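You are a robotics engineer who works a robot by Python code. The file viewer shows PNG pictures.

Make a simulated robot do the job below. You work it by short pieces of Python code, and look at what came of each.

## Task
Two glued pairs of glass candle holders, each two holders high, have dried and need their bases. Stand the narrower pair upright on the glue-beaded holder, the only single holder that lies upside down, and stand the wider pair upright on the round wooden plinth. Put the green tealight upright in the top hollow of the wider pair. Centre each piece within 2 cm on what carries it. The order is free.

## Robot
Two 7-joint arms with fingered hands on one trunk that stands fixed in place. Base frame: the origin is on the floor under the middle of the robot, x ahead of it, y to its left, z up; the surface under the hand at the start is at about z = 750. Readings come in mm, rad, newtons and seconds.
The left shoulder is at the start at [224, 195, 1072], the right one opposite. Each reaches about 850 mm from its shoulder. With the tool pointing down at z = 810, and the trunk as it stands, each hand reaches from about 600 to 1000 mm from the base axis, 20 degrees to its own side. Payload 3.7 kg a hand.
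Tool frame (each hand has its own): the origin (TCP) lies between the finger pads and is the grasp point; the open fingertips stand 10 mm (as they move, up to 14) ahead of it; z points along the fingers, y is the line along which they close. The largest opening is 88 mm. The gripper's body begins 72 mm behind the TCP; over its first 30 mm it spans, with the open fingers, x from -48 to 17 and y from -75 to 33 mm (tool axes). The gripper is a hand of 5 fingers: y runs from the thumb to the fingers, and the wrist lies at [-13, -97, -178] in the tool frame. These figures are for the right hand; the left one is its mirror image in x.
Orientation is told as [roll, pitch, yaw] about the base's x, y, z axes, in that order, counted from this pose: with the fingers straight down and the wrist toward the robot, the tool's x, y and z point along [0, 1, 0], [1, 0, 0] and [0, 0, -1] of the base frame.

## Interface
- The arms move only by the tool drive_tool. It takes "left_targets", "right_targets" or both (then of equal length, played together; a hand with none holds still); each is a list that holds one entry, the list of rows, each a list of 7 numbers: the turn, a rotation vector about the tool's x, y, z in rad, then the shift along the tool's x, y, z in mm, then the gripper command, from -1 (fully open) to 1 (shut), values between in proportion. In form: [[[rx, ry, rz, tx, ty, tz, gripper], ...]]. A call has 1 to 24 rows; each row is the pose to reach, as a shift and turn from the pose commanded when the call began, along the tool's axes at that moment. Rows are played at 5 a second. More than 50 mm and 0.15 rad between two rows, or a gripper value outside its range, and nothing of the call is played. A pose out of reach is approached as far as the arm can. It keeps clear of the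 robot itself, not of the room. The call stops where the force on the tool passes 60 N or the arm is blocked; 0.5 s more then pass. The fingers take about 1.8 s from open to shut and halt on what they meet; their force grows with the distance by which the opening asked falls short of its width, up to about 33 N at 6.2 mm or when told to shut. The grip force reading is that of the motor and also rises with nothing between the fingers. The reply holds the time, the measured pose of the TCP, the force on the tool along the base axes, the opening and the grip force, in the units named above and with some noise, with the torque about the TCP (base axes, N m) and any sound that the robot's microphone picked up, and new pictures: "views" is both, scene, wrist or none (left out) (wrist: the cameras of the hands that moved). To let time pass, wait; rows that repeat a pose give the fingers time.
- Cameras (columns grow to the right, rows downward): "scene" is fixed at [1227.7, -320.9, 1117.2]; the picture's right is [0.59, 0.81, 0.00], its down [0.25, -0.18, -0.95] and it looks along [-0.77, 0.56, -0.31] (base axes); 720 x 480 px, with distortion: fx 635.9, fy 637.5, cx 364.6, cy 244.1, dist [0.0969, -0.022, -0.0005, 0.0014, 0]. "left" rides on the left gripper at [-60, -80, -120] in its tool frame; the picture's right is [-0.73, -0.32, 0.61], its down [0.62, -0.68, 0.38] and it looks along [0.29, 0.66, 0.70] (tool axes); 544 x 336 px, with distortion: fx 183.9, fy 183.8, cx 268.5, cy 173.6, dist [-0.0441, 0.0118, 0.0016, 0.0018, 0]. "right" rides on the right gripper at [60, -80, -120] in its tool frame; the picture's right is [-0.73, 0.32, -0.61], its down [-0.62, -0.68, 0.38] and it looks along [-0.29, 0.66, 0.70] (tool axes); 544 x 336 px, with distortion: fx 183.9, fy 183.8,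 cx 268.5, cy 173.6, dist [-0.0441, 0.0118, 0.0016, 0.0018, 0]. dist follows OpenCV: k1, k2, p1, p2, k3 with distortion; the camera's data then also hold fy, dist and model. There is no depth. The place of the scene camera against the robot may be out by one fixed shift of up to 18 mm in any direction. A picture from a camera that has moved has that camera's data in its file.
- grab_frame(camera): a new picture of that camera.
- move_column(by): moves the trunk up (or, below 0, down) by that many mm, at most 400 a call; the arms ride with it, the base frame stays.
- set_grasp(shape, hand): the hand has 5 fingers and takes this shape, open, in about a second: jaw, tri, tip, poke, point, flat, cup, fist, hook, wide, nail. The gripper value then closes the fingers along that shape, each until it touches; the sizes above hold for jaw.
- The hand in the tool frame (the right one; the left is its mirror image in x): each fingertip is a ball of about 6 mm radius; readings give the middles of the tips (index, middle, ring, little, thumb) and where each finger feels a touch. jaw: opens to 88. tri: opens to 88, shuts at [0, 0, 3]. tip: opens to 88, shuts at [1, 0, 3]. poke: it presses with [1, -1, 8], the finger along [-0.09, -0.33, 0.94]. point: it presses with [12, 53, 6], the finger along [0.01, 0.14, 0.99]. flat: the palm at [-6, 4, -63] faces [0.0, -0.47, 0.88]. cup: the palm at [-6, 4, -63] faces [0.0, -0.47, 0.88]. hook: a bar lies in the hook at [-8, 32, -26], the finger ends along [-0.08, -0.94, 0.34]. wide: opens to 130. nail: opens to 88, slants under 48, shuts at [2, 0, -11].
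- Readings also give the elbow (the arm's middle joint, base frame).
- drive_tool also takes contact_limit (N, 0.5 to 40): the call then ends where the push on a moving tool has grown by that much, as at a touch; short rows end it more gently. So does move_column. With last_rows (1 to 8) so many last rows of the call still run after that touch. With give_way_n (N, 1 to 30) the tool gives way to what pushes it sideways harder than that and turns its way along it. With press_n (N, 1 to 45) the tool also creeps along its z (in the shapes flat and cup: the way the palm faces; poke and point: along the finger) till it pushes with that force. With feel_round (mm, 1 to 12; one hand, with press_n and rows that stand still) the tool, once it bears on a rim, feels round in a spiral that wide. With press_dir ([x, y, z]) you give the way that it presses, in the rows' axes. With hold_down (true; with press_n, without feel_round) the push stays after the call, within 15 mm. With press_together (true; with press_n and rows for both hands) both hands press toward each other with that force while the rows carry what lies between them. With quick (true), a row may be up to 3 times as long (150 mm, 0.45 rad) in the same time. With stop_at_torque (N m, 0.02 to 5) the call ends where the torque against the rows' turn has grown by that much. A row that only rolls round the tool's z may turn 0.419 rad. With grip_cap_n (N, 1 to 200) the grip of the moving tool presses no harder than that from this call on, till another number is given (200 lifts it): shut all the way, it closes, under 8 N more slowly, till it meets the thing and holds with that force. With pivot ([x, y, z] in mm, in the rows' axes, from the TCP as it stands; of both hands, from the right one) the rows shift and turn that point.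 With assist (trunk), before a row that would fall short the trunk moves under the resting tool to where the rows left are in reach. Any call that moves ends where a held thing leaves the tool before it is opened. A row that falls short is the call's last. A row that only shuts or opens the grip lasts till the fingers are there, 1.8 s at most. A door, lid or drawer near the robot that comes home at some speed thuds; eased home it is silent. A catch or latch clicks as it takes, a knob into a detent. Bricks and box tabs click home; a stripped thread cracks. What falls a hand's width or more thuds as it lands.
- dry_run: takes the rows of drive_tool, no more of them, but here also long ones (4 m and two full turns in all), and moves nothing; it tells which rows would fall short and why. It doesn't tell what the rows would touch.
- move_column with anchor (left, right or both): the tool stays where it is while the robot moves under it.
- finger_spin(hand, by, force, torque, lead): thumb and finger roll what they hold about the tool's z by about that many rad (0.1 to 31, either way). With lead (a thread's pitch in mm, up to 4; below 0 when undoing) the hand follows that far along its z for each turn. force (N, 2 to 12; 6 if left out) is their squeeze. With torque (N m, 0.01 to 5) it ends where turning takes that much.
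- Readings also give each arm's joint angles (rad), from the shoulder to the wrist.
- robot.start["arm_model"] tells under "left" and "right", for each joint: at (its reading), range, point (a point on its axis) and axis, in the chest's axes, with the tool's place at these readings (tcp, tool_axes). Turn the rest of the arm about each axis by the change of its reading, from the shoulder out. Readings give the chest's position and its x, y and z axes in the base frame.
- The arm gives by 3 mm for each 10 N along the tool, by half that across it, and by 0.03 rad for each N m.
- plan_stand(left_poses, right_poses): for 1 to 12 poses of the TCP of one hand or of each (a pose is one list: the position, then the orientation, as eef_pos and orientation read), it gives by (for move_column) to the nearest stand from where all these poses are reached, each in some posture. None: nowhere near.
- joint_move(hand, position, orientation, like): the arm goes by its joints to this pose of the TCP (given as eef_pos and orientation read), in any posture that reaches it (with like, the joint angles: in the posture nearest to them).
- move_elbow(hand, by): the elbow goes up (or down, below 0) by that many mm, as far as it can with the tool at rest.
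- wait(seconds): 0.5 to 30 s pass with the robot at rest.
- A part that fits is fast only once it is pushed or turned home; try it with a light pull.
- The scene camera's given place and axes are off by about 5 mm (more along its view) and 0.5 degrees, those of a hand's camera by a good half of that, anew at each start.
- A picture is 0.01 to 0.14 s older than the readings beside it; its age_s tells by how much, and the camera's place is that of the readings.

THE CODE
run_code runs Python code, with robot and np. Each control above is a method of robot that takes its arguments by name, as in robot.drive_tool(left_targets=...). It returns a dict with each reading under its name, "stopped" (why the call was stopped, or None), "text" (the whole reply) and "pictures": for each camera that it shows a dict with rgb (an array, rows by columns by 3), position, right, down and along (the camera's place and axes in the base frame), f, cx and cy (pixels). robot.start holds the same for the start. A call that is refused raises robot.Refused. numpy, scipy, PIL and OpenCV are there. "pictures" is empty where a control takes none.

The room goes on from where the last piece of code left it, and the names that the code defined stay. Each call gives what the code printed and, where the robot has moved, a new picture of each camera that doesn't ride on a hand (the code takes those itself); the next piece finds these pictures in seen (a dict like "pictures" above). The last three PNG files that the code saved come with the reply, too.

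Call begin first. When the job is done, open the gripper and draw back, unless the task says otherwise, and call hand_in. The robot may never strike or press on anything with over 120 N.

Request:
begin()

```text
The code runs in /workdir/runs/start0.
time: 0.0
left_eef_pos: [486.1, 348.1, 1074.1]
left_orientation: [-0.001, 0.001, 0.001]
left_wrist_force: [-0.2, 0.4, -0.7]
left_torque: [0.02, 0.04, -0.01]
left_width: 87.6
left_grip_force: 0.2
left_shape: jaw
left_fingertips: [[-5.0, 49.1, 1.3], [8.4, 50.1, 2.6], [22.8, 49.9, -0.1], [35.6, 48.0, -16.0], [-0.3, -50.5, 1.1]]
left_joint angles: [1.03, 1.3, 0.576, 2.379, 1.611, -1.977, 0.705]
left_elbow: [275.7, 521.8, 1013.7]
right_eef_pos: [585.6, -120.1, 1046.1]
right_orientation: [0.0, -0.001, 0.001]
right_wrist_force: [0.1, 0.2, 0.1]
right_torque: [-0.01, -0.04, 0.02]
right_width: 87.6
right_grip_force: 0.0
right_shape: jaw
right_fingertips: [[4.9, 49.5, 2.0], [-8.8, 49.3, 3.1], [-22.6, 50.6, -0.5], [-36.1, 47.5, -15.7], [-0.4, -49.7, 1.3]]
right_joint angles: [2.131, 0.733, -0.899, 2.321, -1.88, 2.009, -1.803]
right_elbow: [488.4, -398.4, 1069.4]
trunk travel left (down, up): [-100.0, 316.0]
chest position: [209.1, -0.2, 1083.8]
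chest axes: [[0.8044, -0.0002, -0.5941], [0.0002, 1.0, 0.0], [0.5941, -0.0001, 0.8044]]
at 0 s; pictures: scene
```

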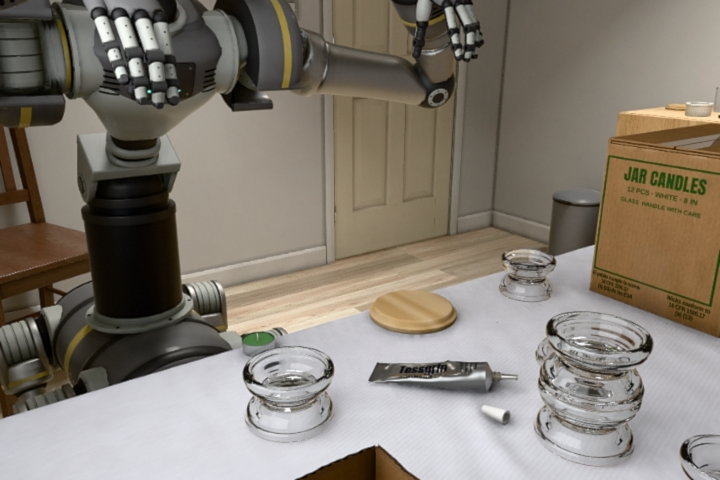

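```python
from PIL import Image
import cv2, json
print(robot.start.keys())
print(robot.start['arm_model'])
def save(p,name,s=2):
    im=Image.fromarray(p['rgb']); im=im.resize((im.width*s,im.height*s),Image.LANCZOS); im.save(name)
P={}
for c in ['left','right','scene']:
    r=robot.grab_frame(camera=c)
    p=r['pictures'][c]; P[c]=p
    print(c,{k:v for k,v in p.items() if k!='rgb'})
    save(p,c+'.png')
```

```text
dict_keys(['stopped', 'text', 'time', 'left_eef_pos', 'left_orientation', 'left_wrist_force', 'left_torque', 'left_width', 'left_grip_force', 'left_shape', 'left_fingertips', 'left_joint angles', 'left_elbow', 'right_eef_pos', 'right_orientation', 'right_wrist_force', 'right_torque', 'right_width', 'right_grip_force', 'right_shape', 'right_fingertips', 'right_joint angles', 'right_elbow', 'trunk travel left (down, up)', 'chest position', 'chest axes', 'pictures', 'arm_model'])
{'left': {'at': [1.03044, 1.2994, 0.57578, 2.37819, 1.61164, -1.97676, 0.70494], 'range': [[-1.15192, 2.96706], [-0.40143, 2.56563], [-2.56563, 2.56563], [0.03491, 2.51327], [-2.86234, 2.86234], [-2.00713, 2.00713], [-3.00197, 3.00197]], 'point': [[20.0, 125.0, 0.0], [20.0, 195.0, 0.0], [43.0, 291.2, -13.8], [96.0, 520.0, -16.2], [82.8, 484.6, 79.4], [45.4, 360.3, 243.1], [98.1, 360.3, 227.3]], 'axis': [[0.0, -1.0, 0.0], [0.5145, 0.0, 0.8575], [-0.2299, -0.9634, 0.1379], [0.973, -0.2248, 0.0512], [0.1787, 0.5951, -0.7835], [-0.1852, -0.7618, -0.6208], [-0.9584, 0.0003, 0.2856]], 'slides': [False, False, False, False, False, False, False], 'tcp': [228.9, 347.7, 157.4], 'tool_axes': [[0.0003, 1.0, -0.0003], [0.8048, -0.0001, 0.5935], [0.5935, -0.0004, -0.8048]]}, 'right': {'at': [2.13122, 0.73374, -0.8985, 2.32129, -1.88042, 2.008, -1.80275], 'range': [[-1.15192, 2.96706], [-0.40143, 2.56563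], [-2.56563, 2.56563], [0.03491, 2.51327], [-2.86234, 2.86234], [-2.00713, 2.00713], [-3.00197, 3.00197]], 'point': [[20.0, -125.0, 0.0], [20.0, -195.0, 0.0], [82.8, -261.9, 39.4], [232.8, -400.4, 155.5], [214.8, -316.6, 212.2], [142.4, -132.4, 279.1], [195.2, -132.4, 263.4]], 'axis': [[0.0, -1.0, 0.0], [0.5315, 0.0, -0.8471], [0.6291, -0.6696, 0.3947], [-0.7691, -0.4625, 0.4412], [-0.3465, 0.8817, 0.3203], [-0.2773, 0.2299, -0.9329], [0.9586, -0.0001, -0.2849]], 'slides': [False, False, False, False, False, False, False], 'tcp': [326.0, -119.8, 193.6], 'tool_axes': [[0.0001, 1.0, 0.0001], [0.8044, -0.0001, 0.5941], [0.5941, 0.0, -0.8044]]}}
left {'position': array([ 405.4,  289.4, 1195.2]), 'right': array([-0.3223, -0.7268, -0.6064]), 'down': array([-0.6818,  0.6227, -0.3839]), 'along': array([ 0.6566,  0.2898, -0.6964]), 'f': 183.9, 'cx': 268.5, 'cy': 173.6, 'fy': 183.8, 'dist': array([-0.0441,  0.0118,  0.0016,  0.0018,  0.    ]), 'model': 'radial', 'age_s': 0.107}
right {'position': array([ 504.3,  -60.1, 1166.4]), 'right': array([ 0.3226, -0.7279,  0.605 ]), 'down': array([-0.6818, -0.6221, -0.3849]), 'along': array([ 0.6566, -0.2883, -0.6969]), 'f': 183.9, 'cx': 268.5, 'cy': 173.6, 'fy': 183.8, 'dist': array([-0.0441,  0.0118,  0.0016,  0.0018,  0.    ]), 'model': 'radial', 'age_s': 0.114}
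scene {'position': array([1227.7, -320.9, 1117.2]), 'right': array([0.5894, 0.8078, 0.    ]), 'down': array([ 0.2474, -0.1805, -0.952 ]), 'along': array([-0.769 ,  0.5611, -0.3062]), 'f': 635.9, 'cx': 364.6, 'cy': 244.1, 'fy': 637.5, 'dist': array([ 0.0969, -0.022 , -0.0005,  0.0014,  0.    ]), 'model': 'radial', 'age_s': 0.102}
at 0 s; pictures: left.png, right.png, scene.png
```

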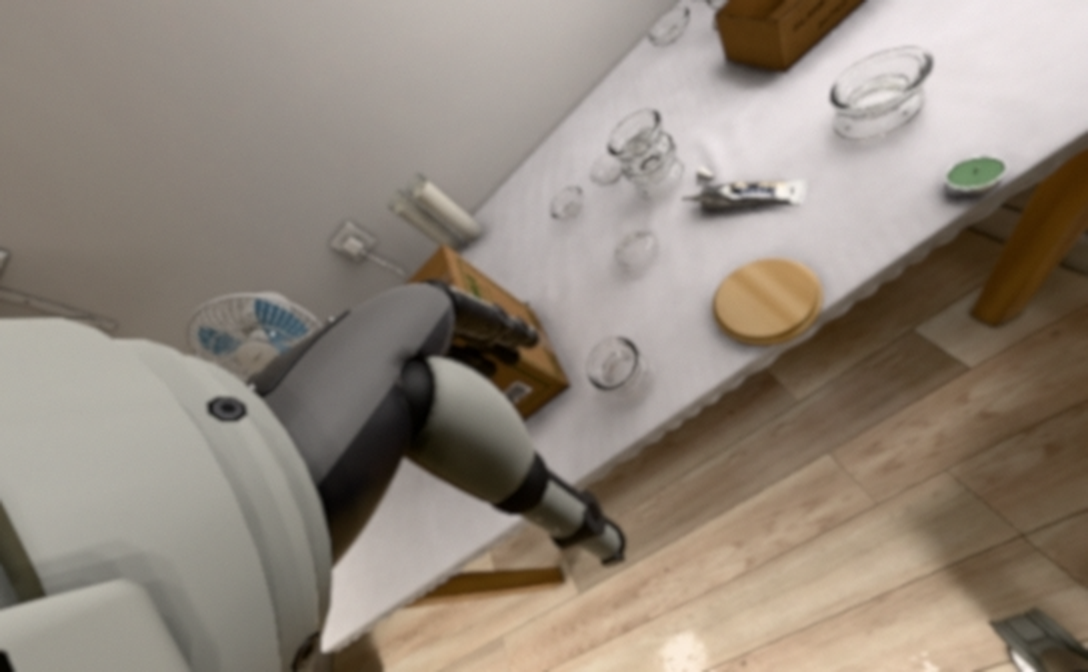

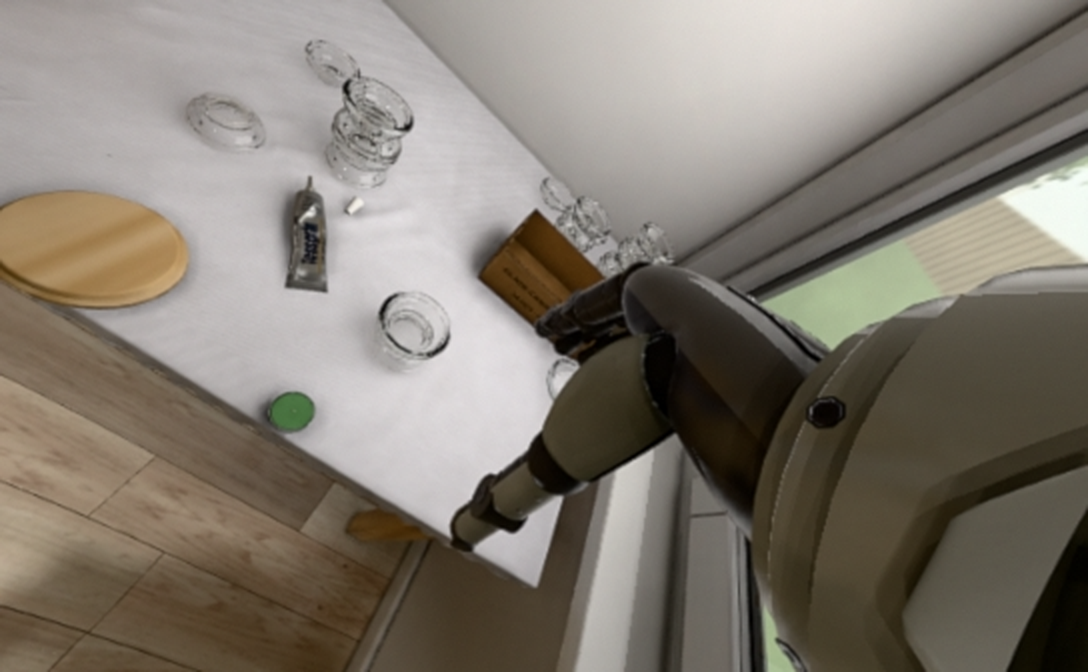

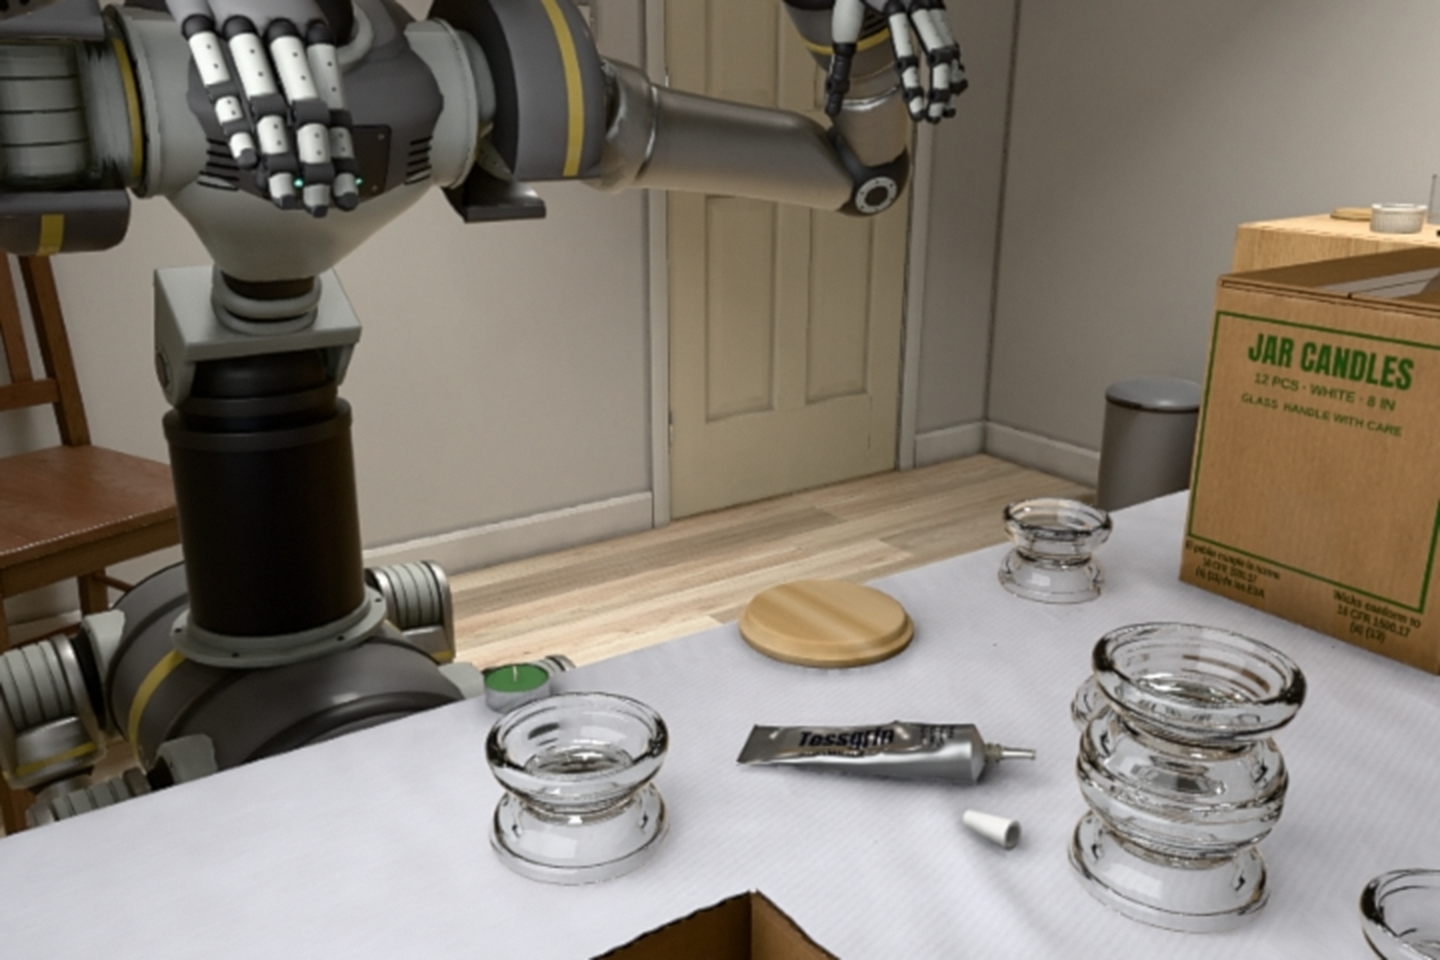

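```python
from scipy.spatial.transform import Rotation as Rot
def ray(p,u,v):
    K=np.array([[p['f'],0,p['cx']],[0,p['fy'],p['cy']],[0,0,1.]])
    xy=cv2.undistortPointsIter(np.array([[[u,v]]],float),K,np.array(p['dist'],float),None,None,(cv2.TERM_CRITERIA_COUNT|cv2.TERM_CRITERIA_EPS,100,1e-9))[0,0]
    d=xy[0]*np.array(p['right'])+xy[1]*np.array(p['down'])+np.array(p['along'])
    return np.array(p['position'],float),d/np.linalg.norm(d)
def onz(p,u,v,z=750):
    o,d=ray(p,u,v); return o+d*(z-o[2])/d[2]
def proj(p,X):
    X=np.atleast_2d(np.array(X,float))-p['position']
    c=np.stack([X@p['right'],X@p['down'],X@p['along']],1)
    K=np.array([[p['f'],0,p['cx']],[0,p['fy'],p['cy']],[0,0,1.]])
    return cv2.projectPoints(c,np.zeros(3),np.zeros(3),K,np.array(p['dist'],float))[0][:,0]
def tri(obs):
    A=np.zeros((3,3));b=np.zeros(3);rs=[]
    for p,u,v in obs:
        o,d=ray(p,u,v);M=np.eye(3)-np.outer(d,d);A+=M;b+=M@o;rs.append((o,M))
    X=np.linalg.solve(A,b)
    return X.round(1),[round(float(np.linalg.norm(M@(X-o))),1) for o,M in rs]
def crop(p,box,name,s=4):
    im=Image.fromarray(p['rgb']).crop(box); im=im.resize((im.width*s,im.height*s),Image.BICUBIC); im.save(name)
S,L,R=P['scene'],P['left'],P['right']
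print('tealight',tri([(S,258,339),(L,487.5,87),(R,145.5,205.5)]))
print('plinth',tri([(S,413,305),(L,383,149),(R,45,123)]))
print('single near',tri([(S,289,366),(L,441,39),(R,207,162)]))
print('wide top',tri([(S,599,334),(L,317,65),(R,189,53)]))
print('far single',tri([(S,528,258),(L,306,181)]))
for n,(u,v) in dict(low=(113,60),b=(166,31),c=(292,110),d=(325,125),e=(278,97),f=(283,190),g=(305,133),box1=(240,138),edge=(268,293)).items(): print(n,onz(R,u,v,765))
for n,(u,v) in dict(low=(318,125),b=(302,85),b2=(283,101),c=(334,12),box=(284,191)).items(): print(n,onz(L,u,v,765))
crop(R,(240,70,360,210),'a.png',7)
crop(L,(250,0,400,210),'b.png',5)
crop(S,(480,230,720,480),'c.png',4)
```

```text
tealight (array([605.7, -21.9, 777.9]), [4.0, 6.0, 5.9])
plinth (array([632.3, 185.2, 775.9]), [8.5, 3.4, 7.3])
single near (array([739.9, -57.4, 814.8]), [2.9, 3.6, 4.4])
wide top (array([930. , 142.3, 862.9]), [9.1, 3.5, 5.7])
far single (array([666.2, 369.6, 816.6]), [6.2, 6.2])
low [835.99636188 249.25007111 765.        ]
b [1059.28255086  286.24702739  765.        ]
c [1278.51584764 -196.57623512  765.        ]
d [1428.52674679 -402.46142372  765.        ]
e [1269.53250971 -111.32595516  765.        ]
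f [ 869.09150601 -295.68214631  765.        ]
g [1217.17553816 -301.38356365  765.        ]
box1 [918.47784955 -90.33508503 765.        ]
edge [ 591.25766222 -353.16449016  765.        ]
low [831.45525222 248.20397466 765.        ]
b [1050.4598729   186.81264627  765.        ]
b2 [1062.00113609  277.87411268  765.        ]
c [1282.10978963 -121.82527002  765.        ]
box [715.44421418 447.18953642 765.        ]
at 0 s; pictures: a.png, b.png, c.png
```

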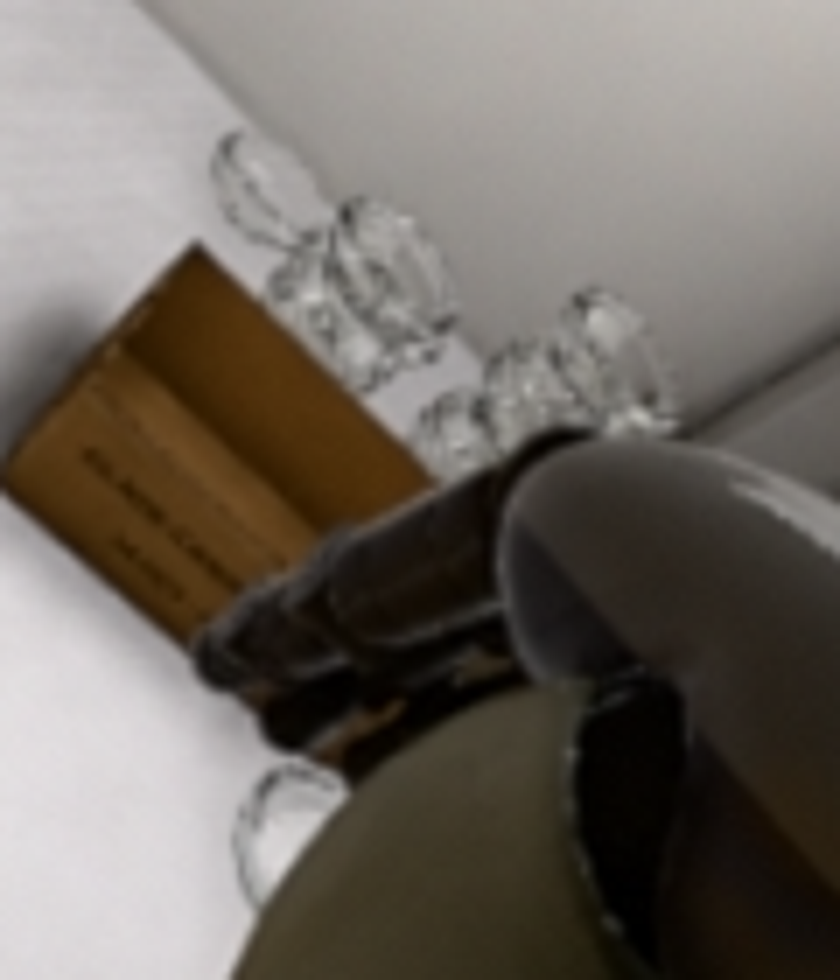

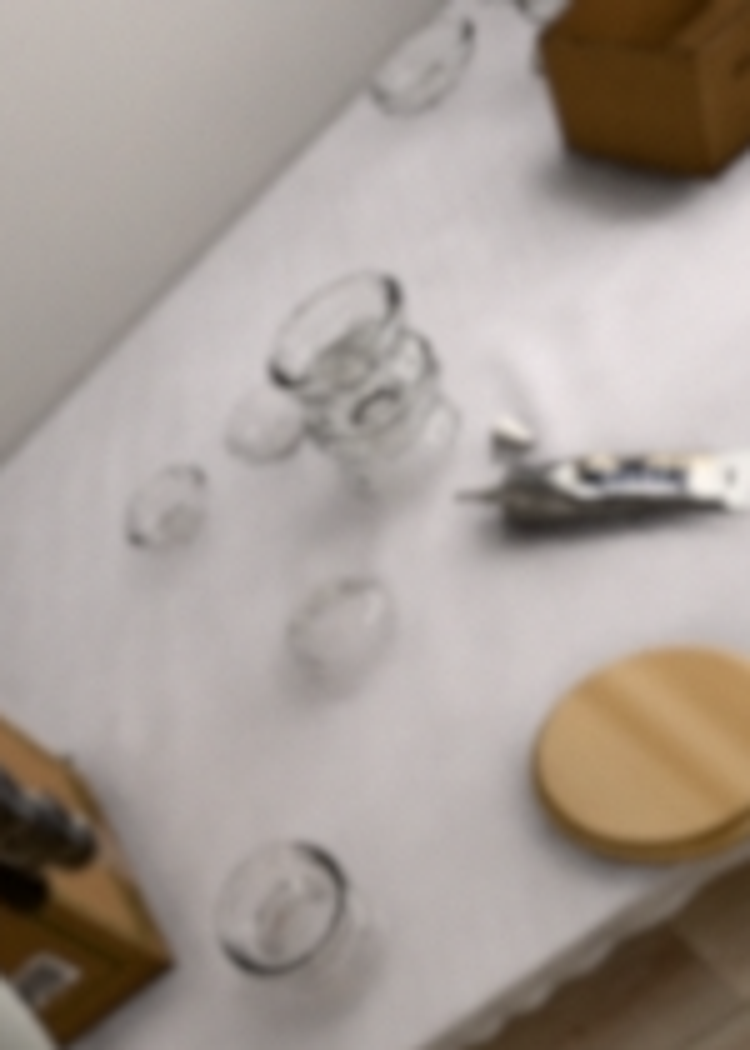

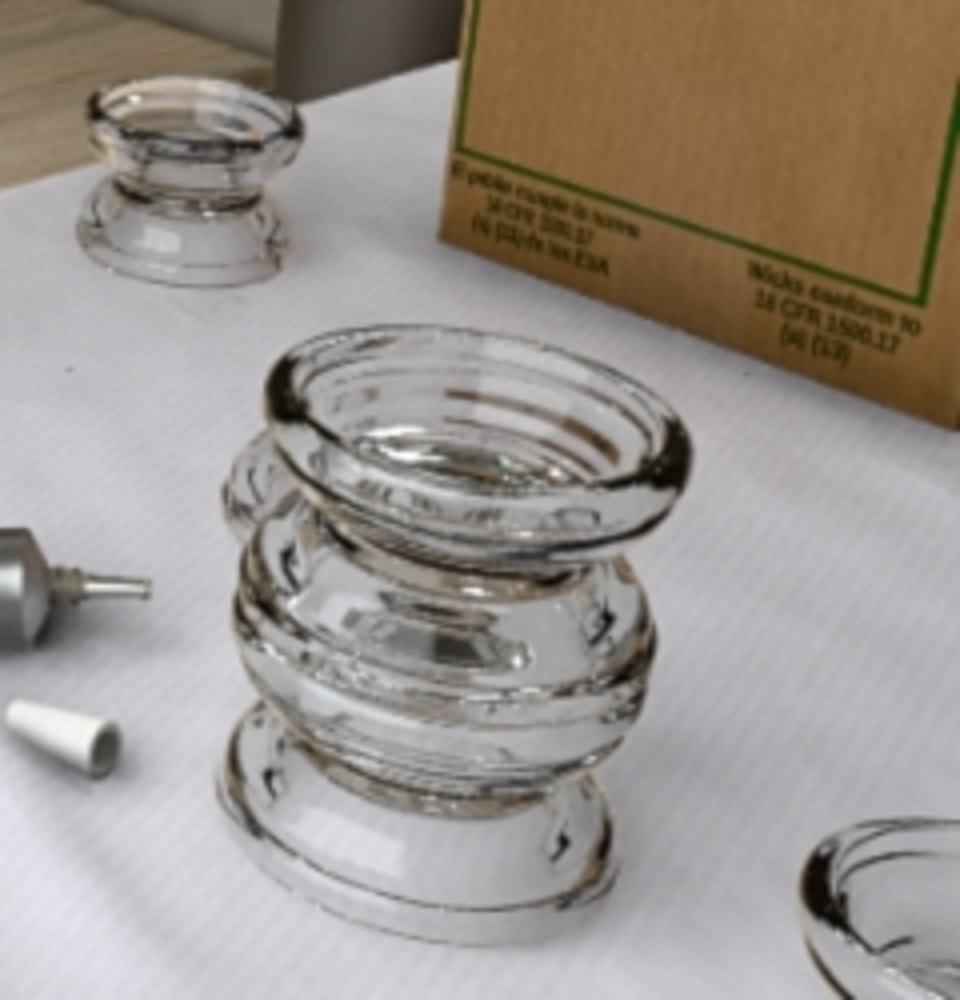

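```python
R0=np.array([[0,1,0],[1,0,0],[0,0,-1.]]).T
def o2R(o): return Rot.from_euler('xyz',o).as_matrix()@R0
def R2o(Rm): return Rot.from_matrix(Rm@R0.T).as_euler('xyz')
st=dict(robot.start)
CMD={h:[np.array(st[h+'_eef_pos'],float),o2R(st[h+'_orientation']),-1.0] for h in ['left','right']}
def upd(r):
    global st
    st.update({k:v for k,v in r.items()})
def resync(h):
    CMD[h][0]=np.array(st[h+'_eef_pos'],float); CMD[h][1]=o2R(st[h+'_orientation'])
def mkrows(h,pos,Rm=None,g=None,step=40,astep=0.12,n=None):
    p0,Ra,g0=CMD[h]
    pos=np.array(pos,float); Rm=Ra if Rm is None else Rm; g=g0 if g is None else g
    dp=Ra.T@(pos-p0); rv=Rot.from_matrix(Ra.T@Rm).as_rotvec()
    if n is None: n=max(1,int(np.ceil(np.linalg.norm(dp)/step)),int(np.ceil(np.linalg.norm(rv)/astep)))
    return [list(map(float,np.r_[rv*(i+1)/n,dp*(i+1)/n,g])) for i in range(n)],pos,Rm,g
def show(h,r=None):
    r=r or st
    print(h,'t',r.get('time'),'pos',r[h+'_eef_pos'],'ori',r[h+'_orientation'],'F',r[h+'_wrist_force'],'T',r[h+'_torque'],'w',r[h+'_width'],'gf',r[h+'_grip_force'],'stop',r['stopped'])
def move(h,pos,Rm=None,g=None,step=40,astep=0.12,hold=0,quiet=False,**kw):
    rows,pos,Rm,g=mkrows(h,pos,Rm,g,step,astep)
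    if len(rows)+hold>24:
        p0,Ra,_=CMD[h]
        Rh=Ra@Rot.from_rotvec(Rot.from_matrix(Ra.T@Rm).as_rotvec()/2).as_matrix()
        r=move(h,(p0+pos)/2,Rh,g,step,astep,0,True,**kw)
        if r['stopped']: show(h,r); return r
        return move(h,pos,Rm,g,step,astep,hold,quiet,**kw)
    rows=rows+[rows[-1]]*hold
    r=robot.drive_tool(**{h+'_targets':[rows]},**kw); upd(r)
    CMD[h]=[pos,Rm,g]
    err=np.linalg.norm(np.array(r[h+'_eef_pos'])-pos); ea=np.linalg.norm(Rot.from_matrix(o2R(r[h+'_orientation']).T@Rm).as_rotvec())
    if r['stopped'] or err>6 or ea>0.05:
        print('!! off',err,ea); print(r['text']); resync(h)
    if not quiet: show(h,r)
    return r
def dry(h,pos,Rm=None):
    rows,_,_,_=mkrows(h,pos,Rm)
    if len(rows)>24: rows,_,_,_=mkrows(h,pos,Rm,n=24)
    r=robot.dry_run(**{h+'_targets':[rows]}); print(r['text']); return r
def snap(c,name=None,s=2):
    p=robot.grab_frame(camera=c)['pictures'][c]
    if name: save(p,name,s)
    return p
dry('right',[800,-100,1020],o2R([0,0,0]))
dry('right',[850,-100,1000],o2R([0,0,0.5]))
dry('right',[900,-150,1000],o2R([0,0,0.]))
dry('left',[750,250,1020],o2R([0,0,0.]))
```

```text
every row is in reach
right fingertips at the last pose, as now bent (base frame): [[849.0, -95.0, 1018.0], [850.0, -109.0, 1017.0], [850.0, -123.0, 1020.0], [848.0, -136.0, 1036.0], [750.0, -100.0, 1019.0]]
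every row is in reach
right fingertips at the last pose, as now bent (base frame): [[891.0, -72.0, 997.0], [898.0, -84.0, 996.0], [905.0, -96.0, 999.0], [909.0, -109.0, 1015.0], [806.0, -124.0, 999.0]]
every row is in reach
right fingertips at the last pose, as now bent (base frame): [[949.0, -145.0, 997.0], [950.0, -159.0, 996.0], [950.0, -173.0, 999.0], [948.0, -186.0, 1015.0], [850.0, -150.0, 999.0]]
every row is in reach
left fingertips at the last pose, as now bent (base frame): [[799.0, 244.0, 1018.0], [800.0, 258.0, 1017.0], [800.0, 272.0, 1020.0], [798.0, 285.0, 1036.0], [700.0, 249.0, 1019.0]]
at 0 s; pictures: scene
```

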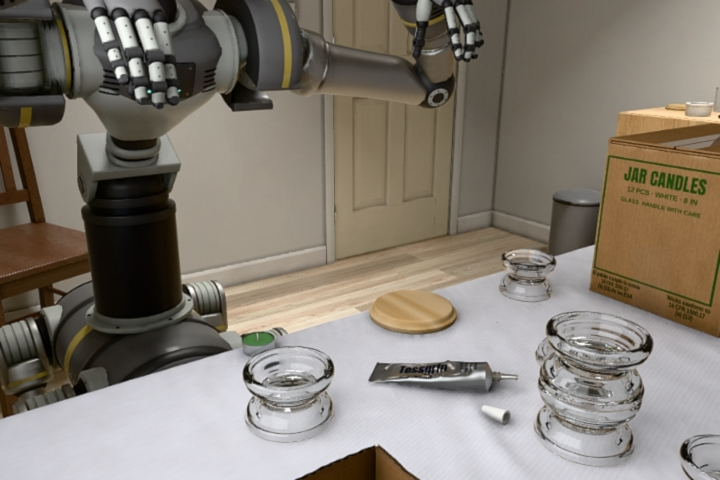

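```python
move('right',[820,-200,1020],o2R([0,0,0]))
V1=snap('right','a.png')
move('right',[920,-280,1020],o2R([0,0,0]))
V2=snap('right','b.png')
move('right',[900,-20,1020],o2R([0,0,0.4]))
V3=snap('right','c.png')
```

```text
right t 1.9 pos [820.2, -199.0, 1019.2] ori [0.0, 0.0, 0.001] F [0.1, 0.5, -0.3] T [0.0, -0.02, -0.02] w 87.7 gf 0.1 stop None
right t 3.3 pos [918.7, -280.3, 1020.9] ori [0.002, -0.001, 0.002] F [0.3, -0.3, -0.5] T [0.0, 0.04, -0.03] w 87.7 gf 0.1 stop None
right t 5.2 pos [900.5, -21.5, 1018.3] ori [-0.004, 0.004, 0.401] F [0.2, -0.5, 0.2] T [0.02, -0.01, 0.04] w 87.7 gf 0.0 stop None
at 5 s; pictures: scene, a.png, b.png, c.png
```

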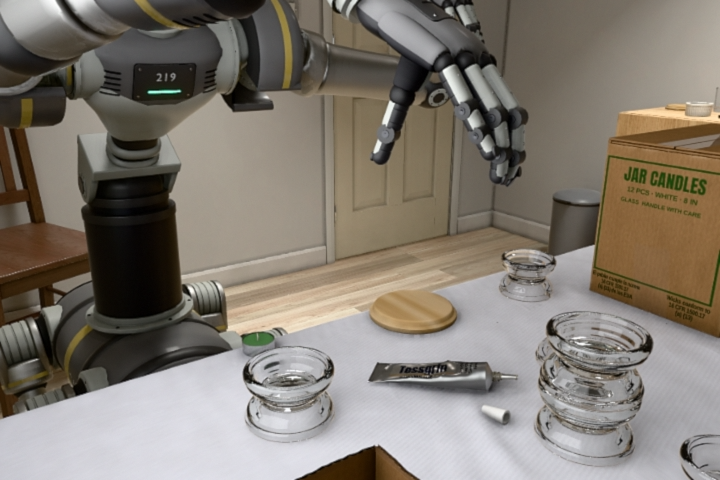

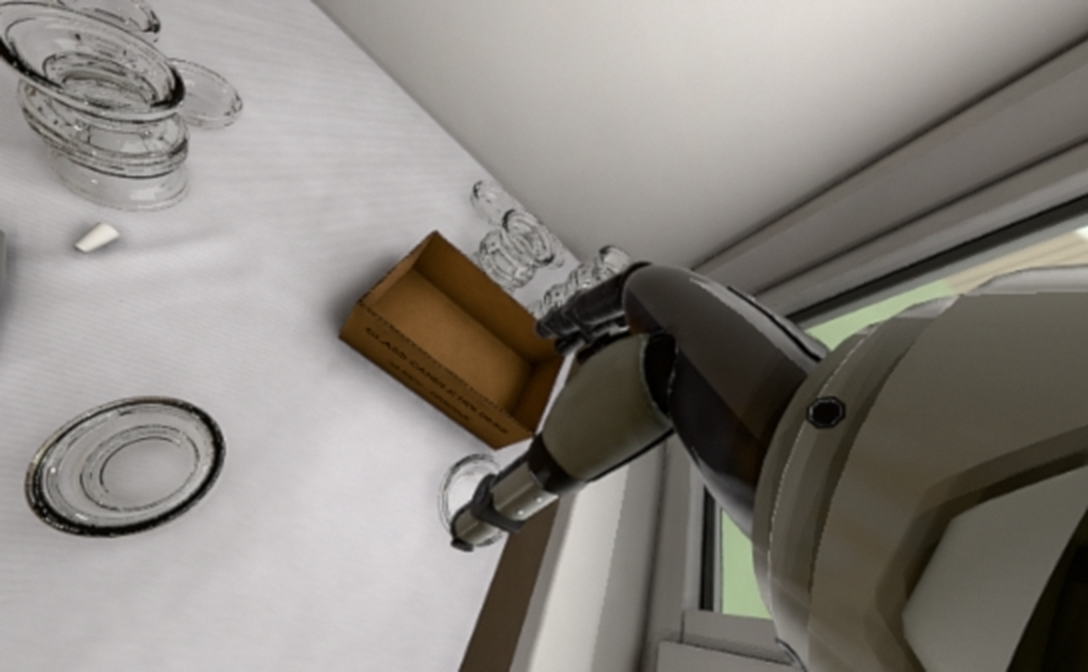

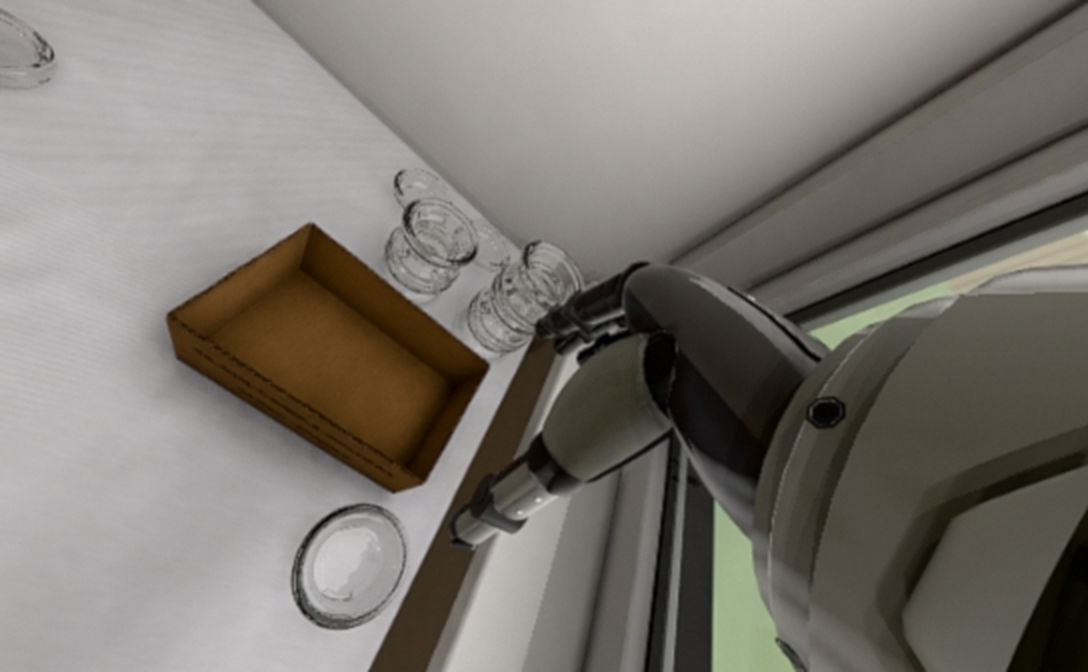

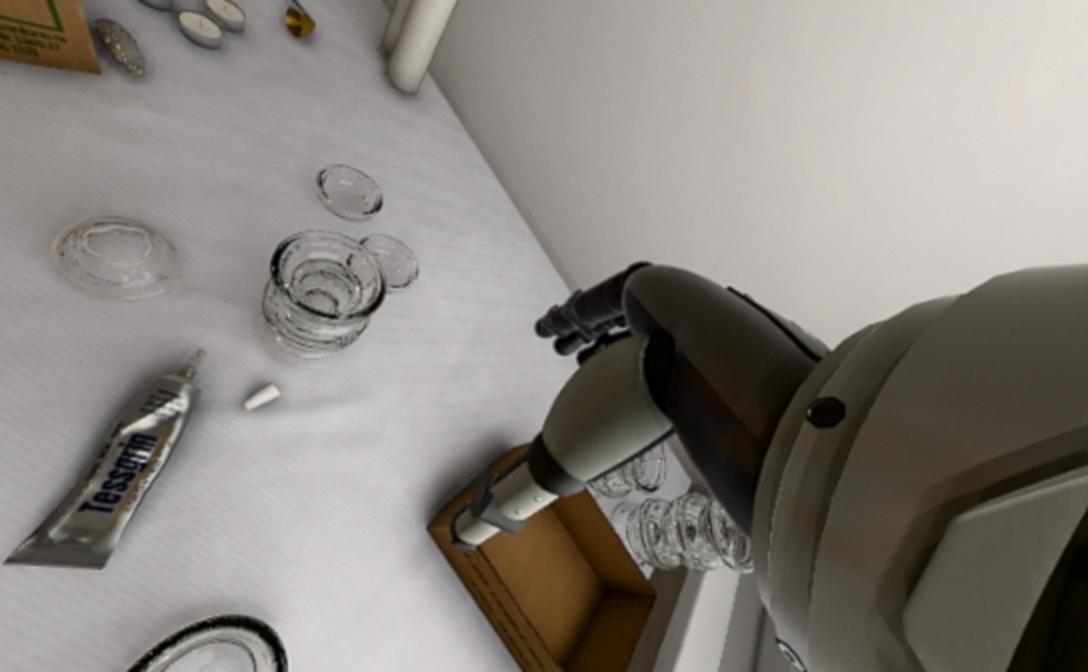

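```python
move('right',[830,150,960],o2R([0,0,0.5]))
V4=snap('right','a.png')
move('right',[680,120,960],o2R([0,0,0.7]))
V5=snap('right','b.png')
move('right',[680,-130,940],o2R([0,0,0.2]))
V6=snap('right','c.png')
```

```text
right t 6.7 pos [829.7, 147.4, 959.0] ori [0.003, 0.0, 0.497] F [0.0, -0.3, -0.3] T [0.03, 0.05, 0.03] w 87.7 gf 0.0 stop None
right t 8.2 pos [677.4, 118.7, 958.1] ori [0.001, 0.0, 0.699] F [0.0, -0.5, -1.0] T [0.0, 0.02, 0.01] w 87.7 gf 0.0 stop None
right t 10.7 pos [678.0, -129.7, 941.0] ori [0.001, -0.001, 0.197] F [0.2, 0.0, -0.4] T [-0.01, 0.0, -0.01] w 87.7 gf 0.2 stop None
at 11 s; pictures: scene, a.png, b.png, c.png
```

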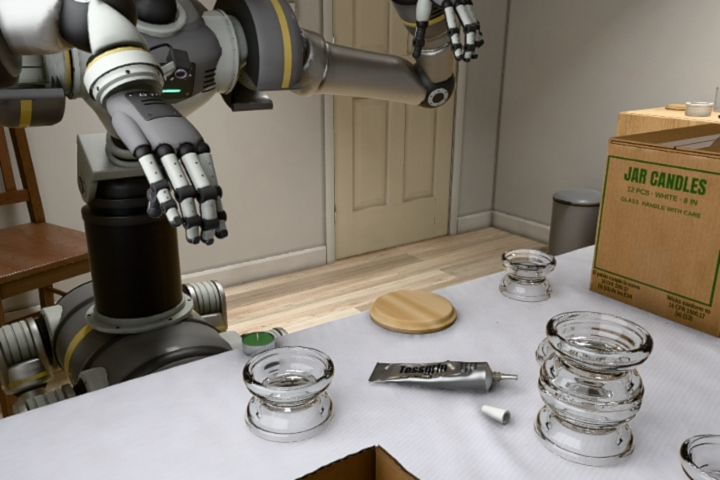

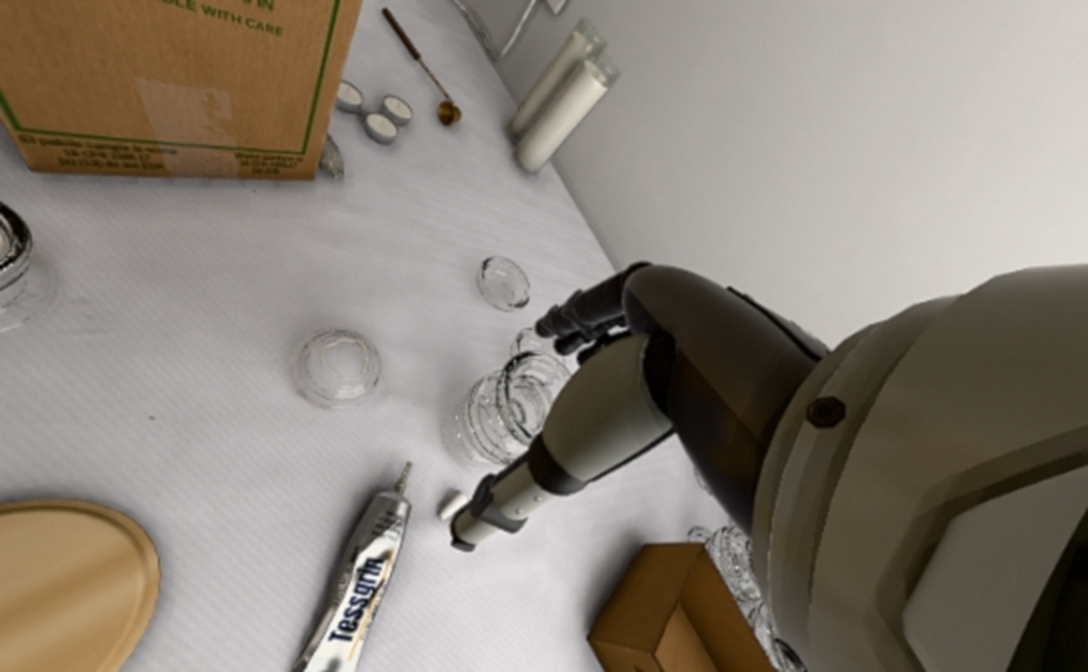

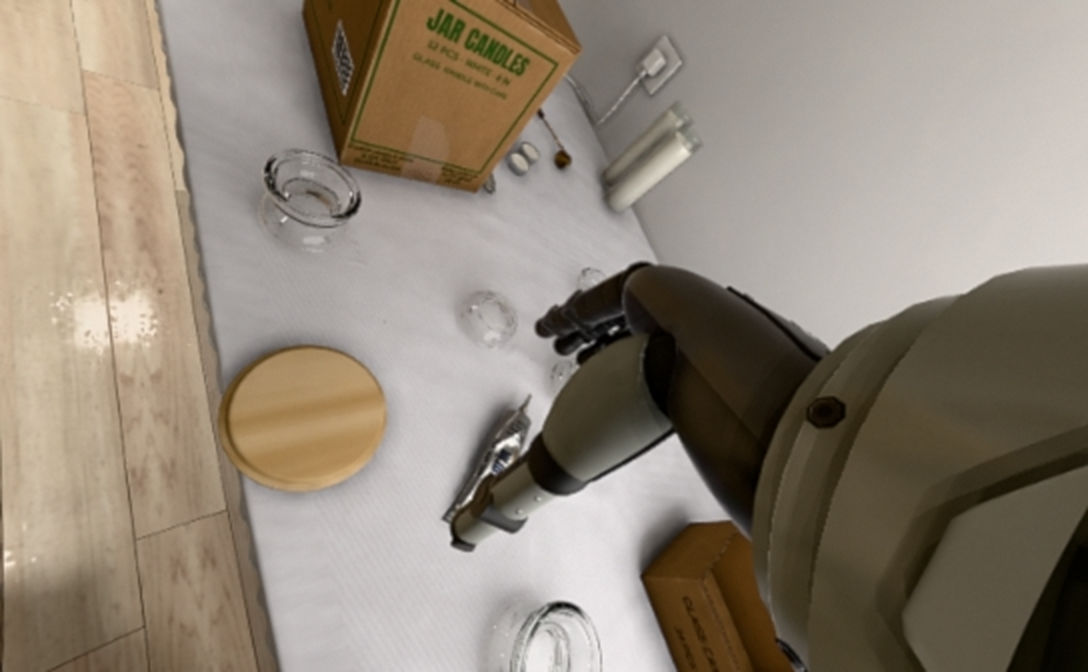

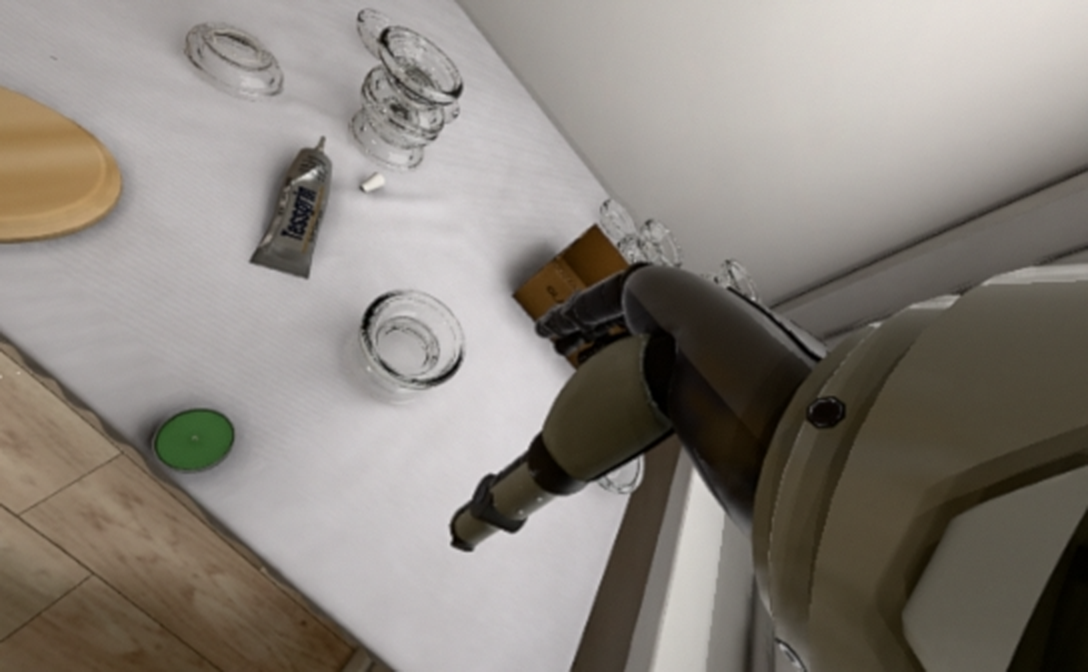

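```python
def T2(*obs): return tri([(p,(u+0.5)/2-0.5,(v+0.5)/2-0.5) for p,u,v in obs])
print('speck',T2((V4,151,417),(V5,384,321),(V6,53,58)))
print('speck+S',T2((V4,151,417),(V5,384,321),(V6,53,58),(S,995,645)))
print('tube tip',T2((V4,409,464),(V5,529,396),(V6,323,138),(V3,202,351),(R,310,177)), 'scene',proj(S,T2((V4,409,464),(V5,529,396),(V6,323,138),(V3,202,351),(R,310,177))[0])*2)
print('tube c1',T2((V3,6,562),(V6,250,262),(R,285,287)))
print('tube c2',T2((V3,103,569),(V6,309,278),(R,328,292)))
print('box corner bottom',T2((V4,31,171),(V5,340,163)), T2((V4,31,171),(V5,340,163),(S,1181,581)))
print('box corner bottom 2',T2((V4,314,180),(V5,476,192),(V3,101,73)))
print('tealight',T2((V6,194,439),(R,291,411)),T2((V6,194,439),(R,291,411),(S,516,678)))
crop(V4,(130,150,210,220),'a.png',10)
crop(V6,(60,130,250,250),'b.png',6)
crop(V5,(95,60,270,260),'c.png',5)
```

```text
speck (array([721.9, 263.3, 745. ]), [1.3, 1.1, 0.4])
speck+S (array([718.6, 257.3, 761.3]), [4.4, 4.0, 7.8, 8.9])
tube tip (array([850.5, 150. , 765.1]), [1.2, 1.8, 0.7, 1.4, 1.2]) scene [[1036.40754391  793.59159769]]
tube c1 (array([719.5,  68.5, 749.5]), [1.7, 0.4, 1.3])
tube c2 (array([746.1,  35.7, 751.4]), [1.5, 0.7, 0.9])
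box corner bottom (array([719.9, 456.5, 747.3]), [1.5, 1.5]) (array([718.9, 446.4, 763.4]), [4.8, 5.6, 8.1])
box corner bottom 2 (array([902.5, 453.7, 746.3]), [2.1, 1.7, 0.5])
tealight (array([613.6, -24.8, 759.1]), [0.1, 0.1]) (array([609.6, -27. , 784.1]), [3.3, 2.7, 3.0])
at 11 s; pictures: a.png, b.png, c.png
```

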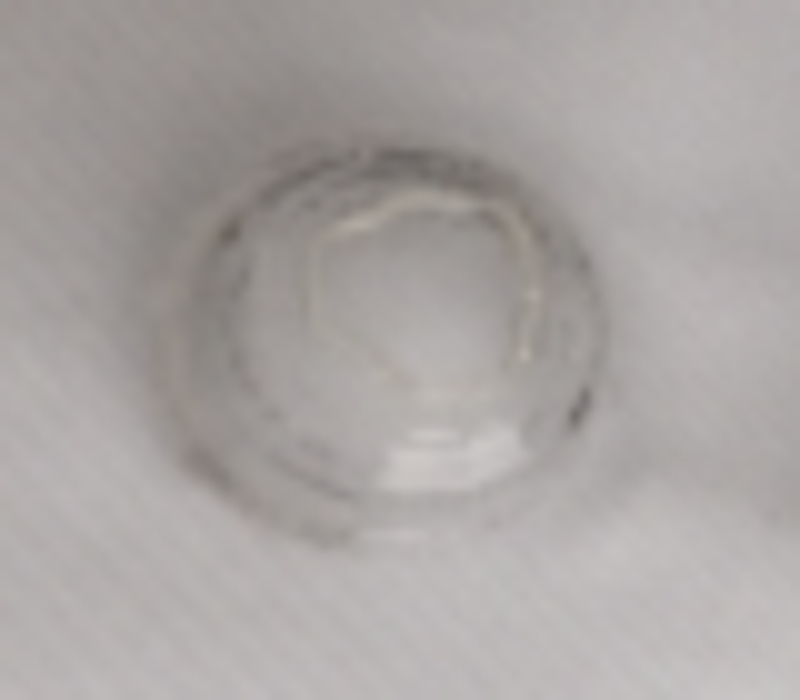

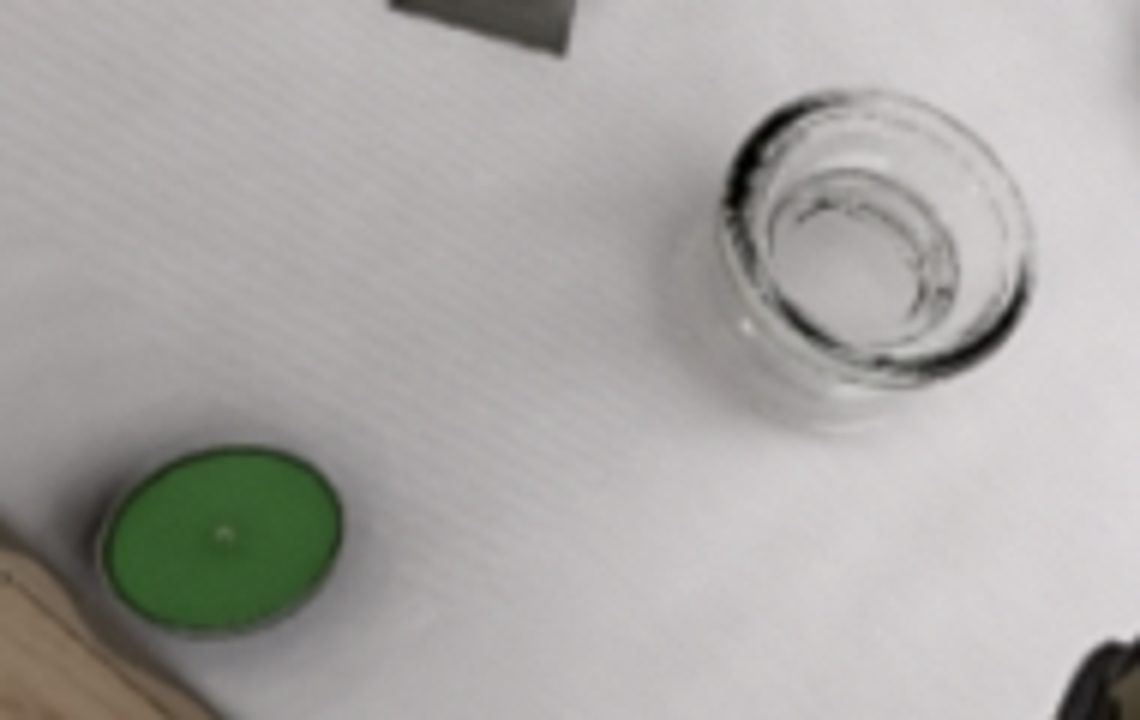

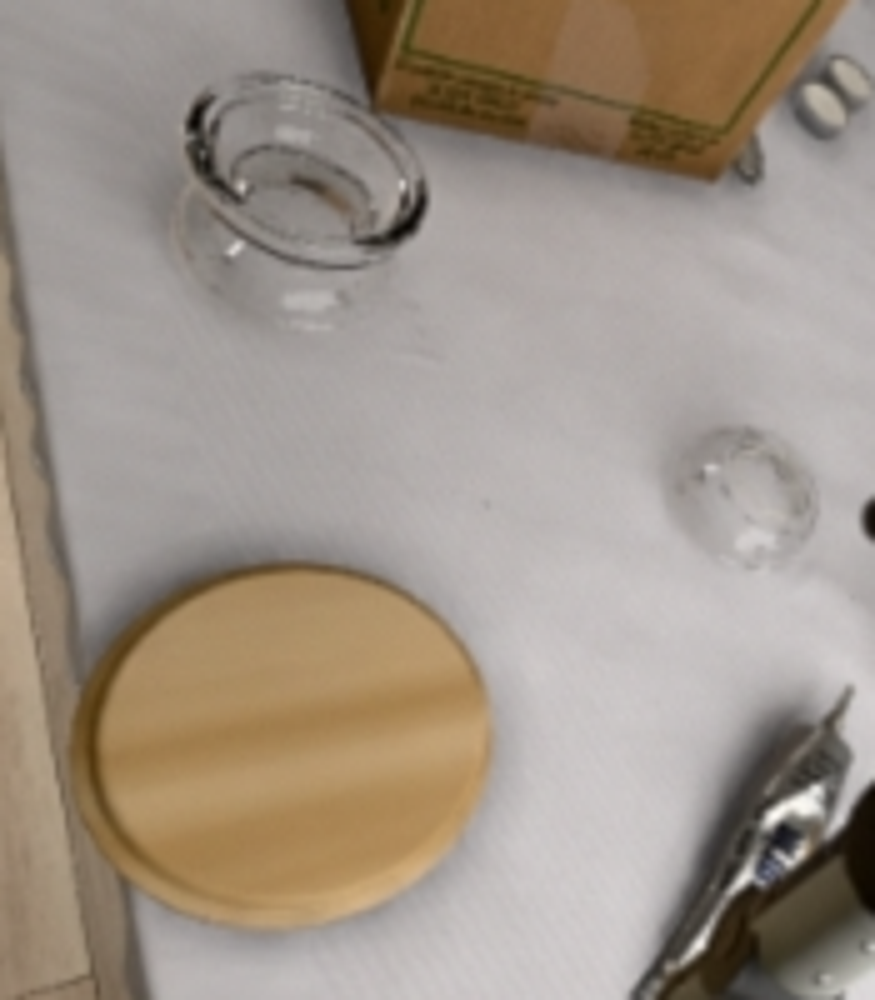

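```python
from scipy.optimize import least_squares
def h2(u,v): return ((u+0.5)/2-0.5,(v+0.5)/2-0.5)
VW=dict(S=S,R=R,L=L,V1=V1,V2=V2,V3=V3,V4=V4,V5=V5,V6=V6)
pts={
'speck':dict(V4=(151,417),V5=(384,321),V6=(53,58),S=(995,645),R=(108,155)),
'tip':dict(V4=(409,464),V5=(529,396),V6=(323,138),V3=(202,351),R=(310,177),S=(1035,754),L=(683,199)),
'c1':dict(V3=(6,562),V6=(250,262),R=(285,287),S=(754,725),L=(802,202)),
'c2':dict(V3=(103,569),V6=(309,278),R=(328,292),S=(738,763),L=(806,180)),
'b1':dict(V4=(31,171),V5=(340,163),S=(1181,581),L=(568,384)),
'b2':dict(V4=(314,180),V5=(476,192),V3=(101,73)),
'tea':dict(V6=(194,439),R=(291,411),S=(516,678),L=(975,173)),
'tray':dict(V2=(166,319),V1=(357,302),S=(753,891)),
'cap':dict(V1=(97,238),V3=(262,397),V6=(372,182),R=(354,205),S=(992,828),L=(704,173)),
}
del pts['tray']
def adj(p,d):
    q=dict(p); A=np.stack([p['right'],p['down'],p['along']],1)
    q['position']=np.array(p['position'])+A@d[:3]
    A=A@Rot.from_rotvec(d[3:]).as_matrix()
    q['right'],q['down'],q['along']=A[:,0],A[:,1],A[:,2]; return q
names=list(pts)
X0=np.array([tri([(VW[k],*h2(*uv)) for k,uv in pts[n].items() if k not in 'SL'])[0] for n in names])
def res(x):
    dS,dR,dL=x[:6],x[6:12],x[12:18];X=x[18:].reshape(-1,3);r=[]
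    for n,Xi in zip(names,X):
        for k,uv in pts[n].items():
            q=adj(VW[k],dS if k=='S' else dL if k=='L' else dR)
            r+=list((proj(q,Xi)[0]-h2(*uv))/(0.7 if k!='L' else 1.))
    r+=list(dS/np.array([12,12,12,.008,.008,.008]))+list(dR/np.array([2,2,3,.004,.004,.004]))+list(dL/np.array([2,2,3,.004,.004,.004]))
    r.append((X[0,2]-750)/3); r.append((X[4,2]-X[0,2])/1); r.append((X[5,2]-X[0,2])/1)
    return np.array(r)
sol=least_squares(res,np.r_[np.zeros(18),X0.ravel()],x_scale='jac')
np.set_printoptions(suppress=True,precision=3,linewidth=160)
dS,dR,dL=sol.x[:6],sol.x[6:12],sol.x[12:18]
print(dS,dR,dL,sep='\n'); print(dict(zip(names,sol.x[18:].reshape(-1,3).round(1)))); print(sol.fun.round(1))
print(adj(S,dS)['position']-S['position'])
crop(S,(220,315,360,455),'a.png',7)
crop(S,(480,230,580,320),'b.png',9)
crop(S,(355,275,475,345),'c.png',8)
```

```text
[-2.459 17.029 -2.894 -0.005  0.002 -0.002]
[ 1.835  0.779 -1.131 -0.005  0.004  0.003]
[ 0.149 -0.564 -0.252  0.001  0.001 -0.002]
{'speck': array([723.7, 259.3, 747.9]), 'tip': array([851.9, 146.4, 766.5]), 'c1': array([720.6,  65.2, 750.6]), 'c2': array([747.1,  33.4, 750. ]), 'b1': array([723.3, 453.6, 747.7]), 'b2': array([905.4, 449. , 748.1]), 'tea': array([613.1, -28.3, 764. ]), 'cap': array([873.3,  93.5, 754.8])}
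[-0.3  0.2  0.9  0.6 -0.8 -1.   0.3  0.6  1.   0.6 -0.  -0.5  0.9 -0.   0.1  0.1 -0.5 -0.4 -0.3 -0.1 -0.6  0.5 -0.2 -0.4 -0.5 -0.   0.5  0.3  0.8 -0.1  0.2
  0.1 -0.7  0.8  0.  -1.4 -0.4  0.8 -0.4 -0.1 -0.8 -0.1  0.4 -1.2  0.2 -0.7  0.   1.2 -0.  -0.6  0.6  0.8 -0.7 -0.8  0.3  0.7  0.3  0.3 -0.2  0.7  0.4 -0.7
  0.2  0.  -0.3 -0.2 -0.9  1.3  0.5 -0.9  1.   1.   0.1  0.4  0.7 -0.4  0.7 -0.  -0.2  1.4 -0.2 -0.6  0.2 -0.3  0.9  0.4 -0.4 -1.3  1.1  0.9  0.1 -0.3 -0.1
  0.2  0.2 -0.5 -0.7 -0.2  0.1]
[  4.99   -6.684 -15.325]
at 11 s; pictures: a.png, b.png, c.png
```

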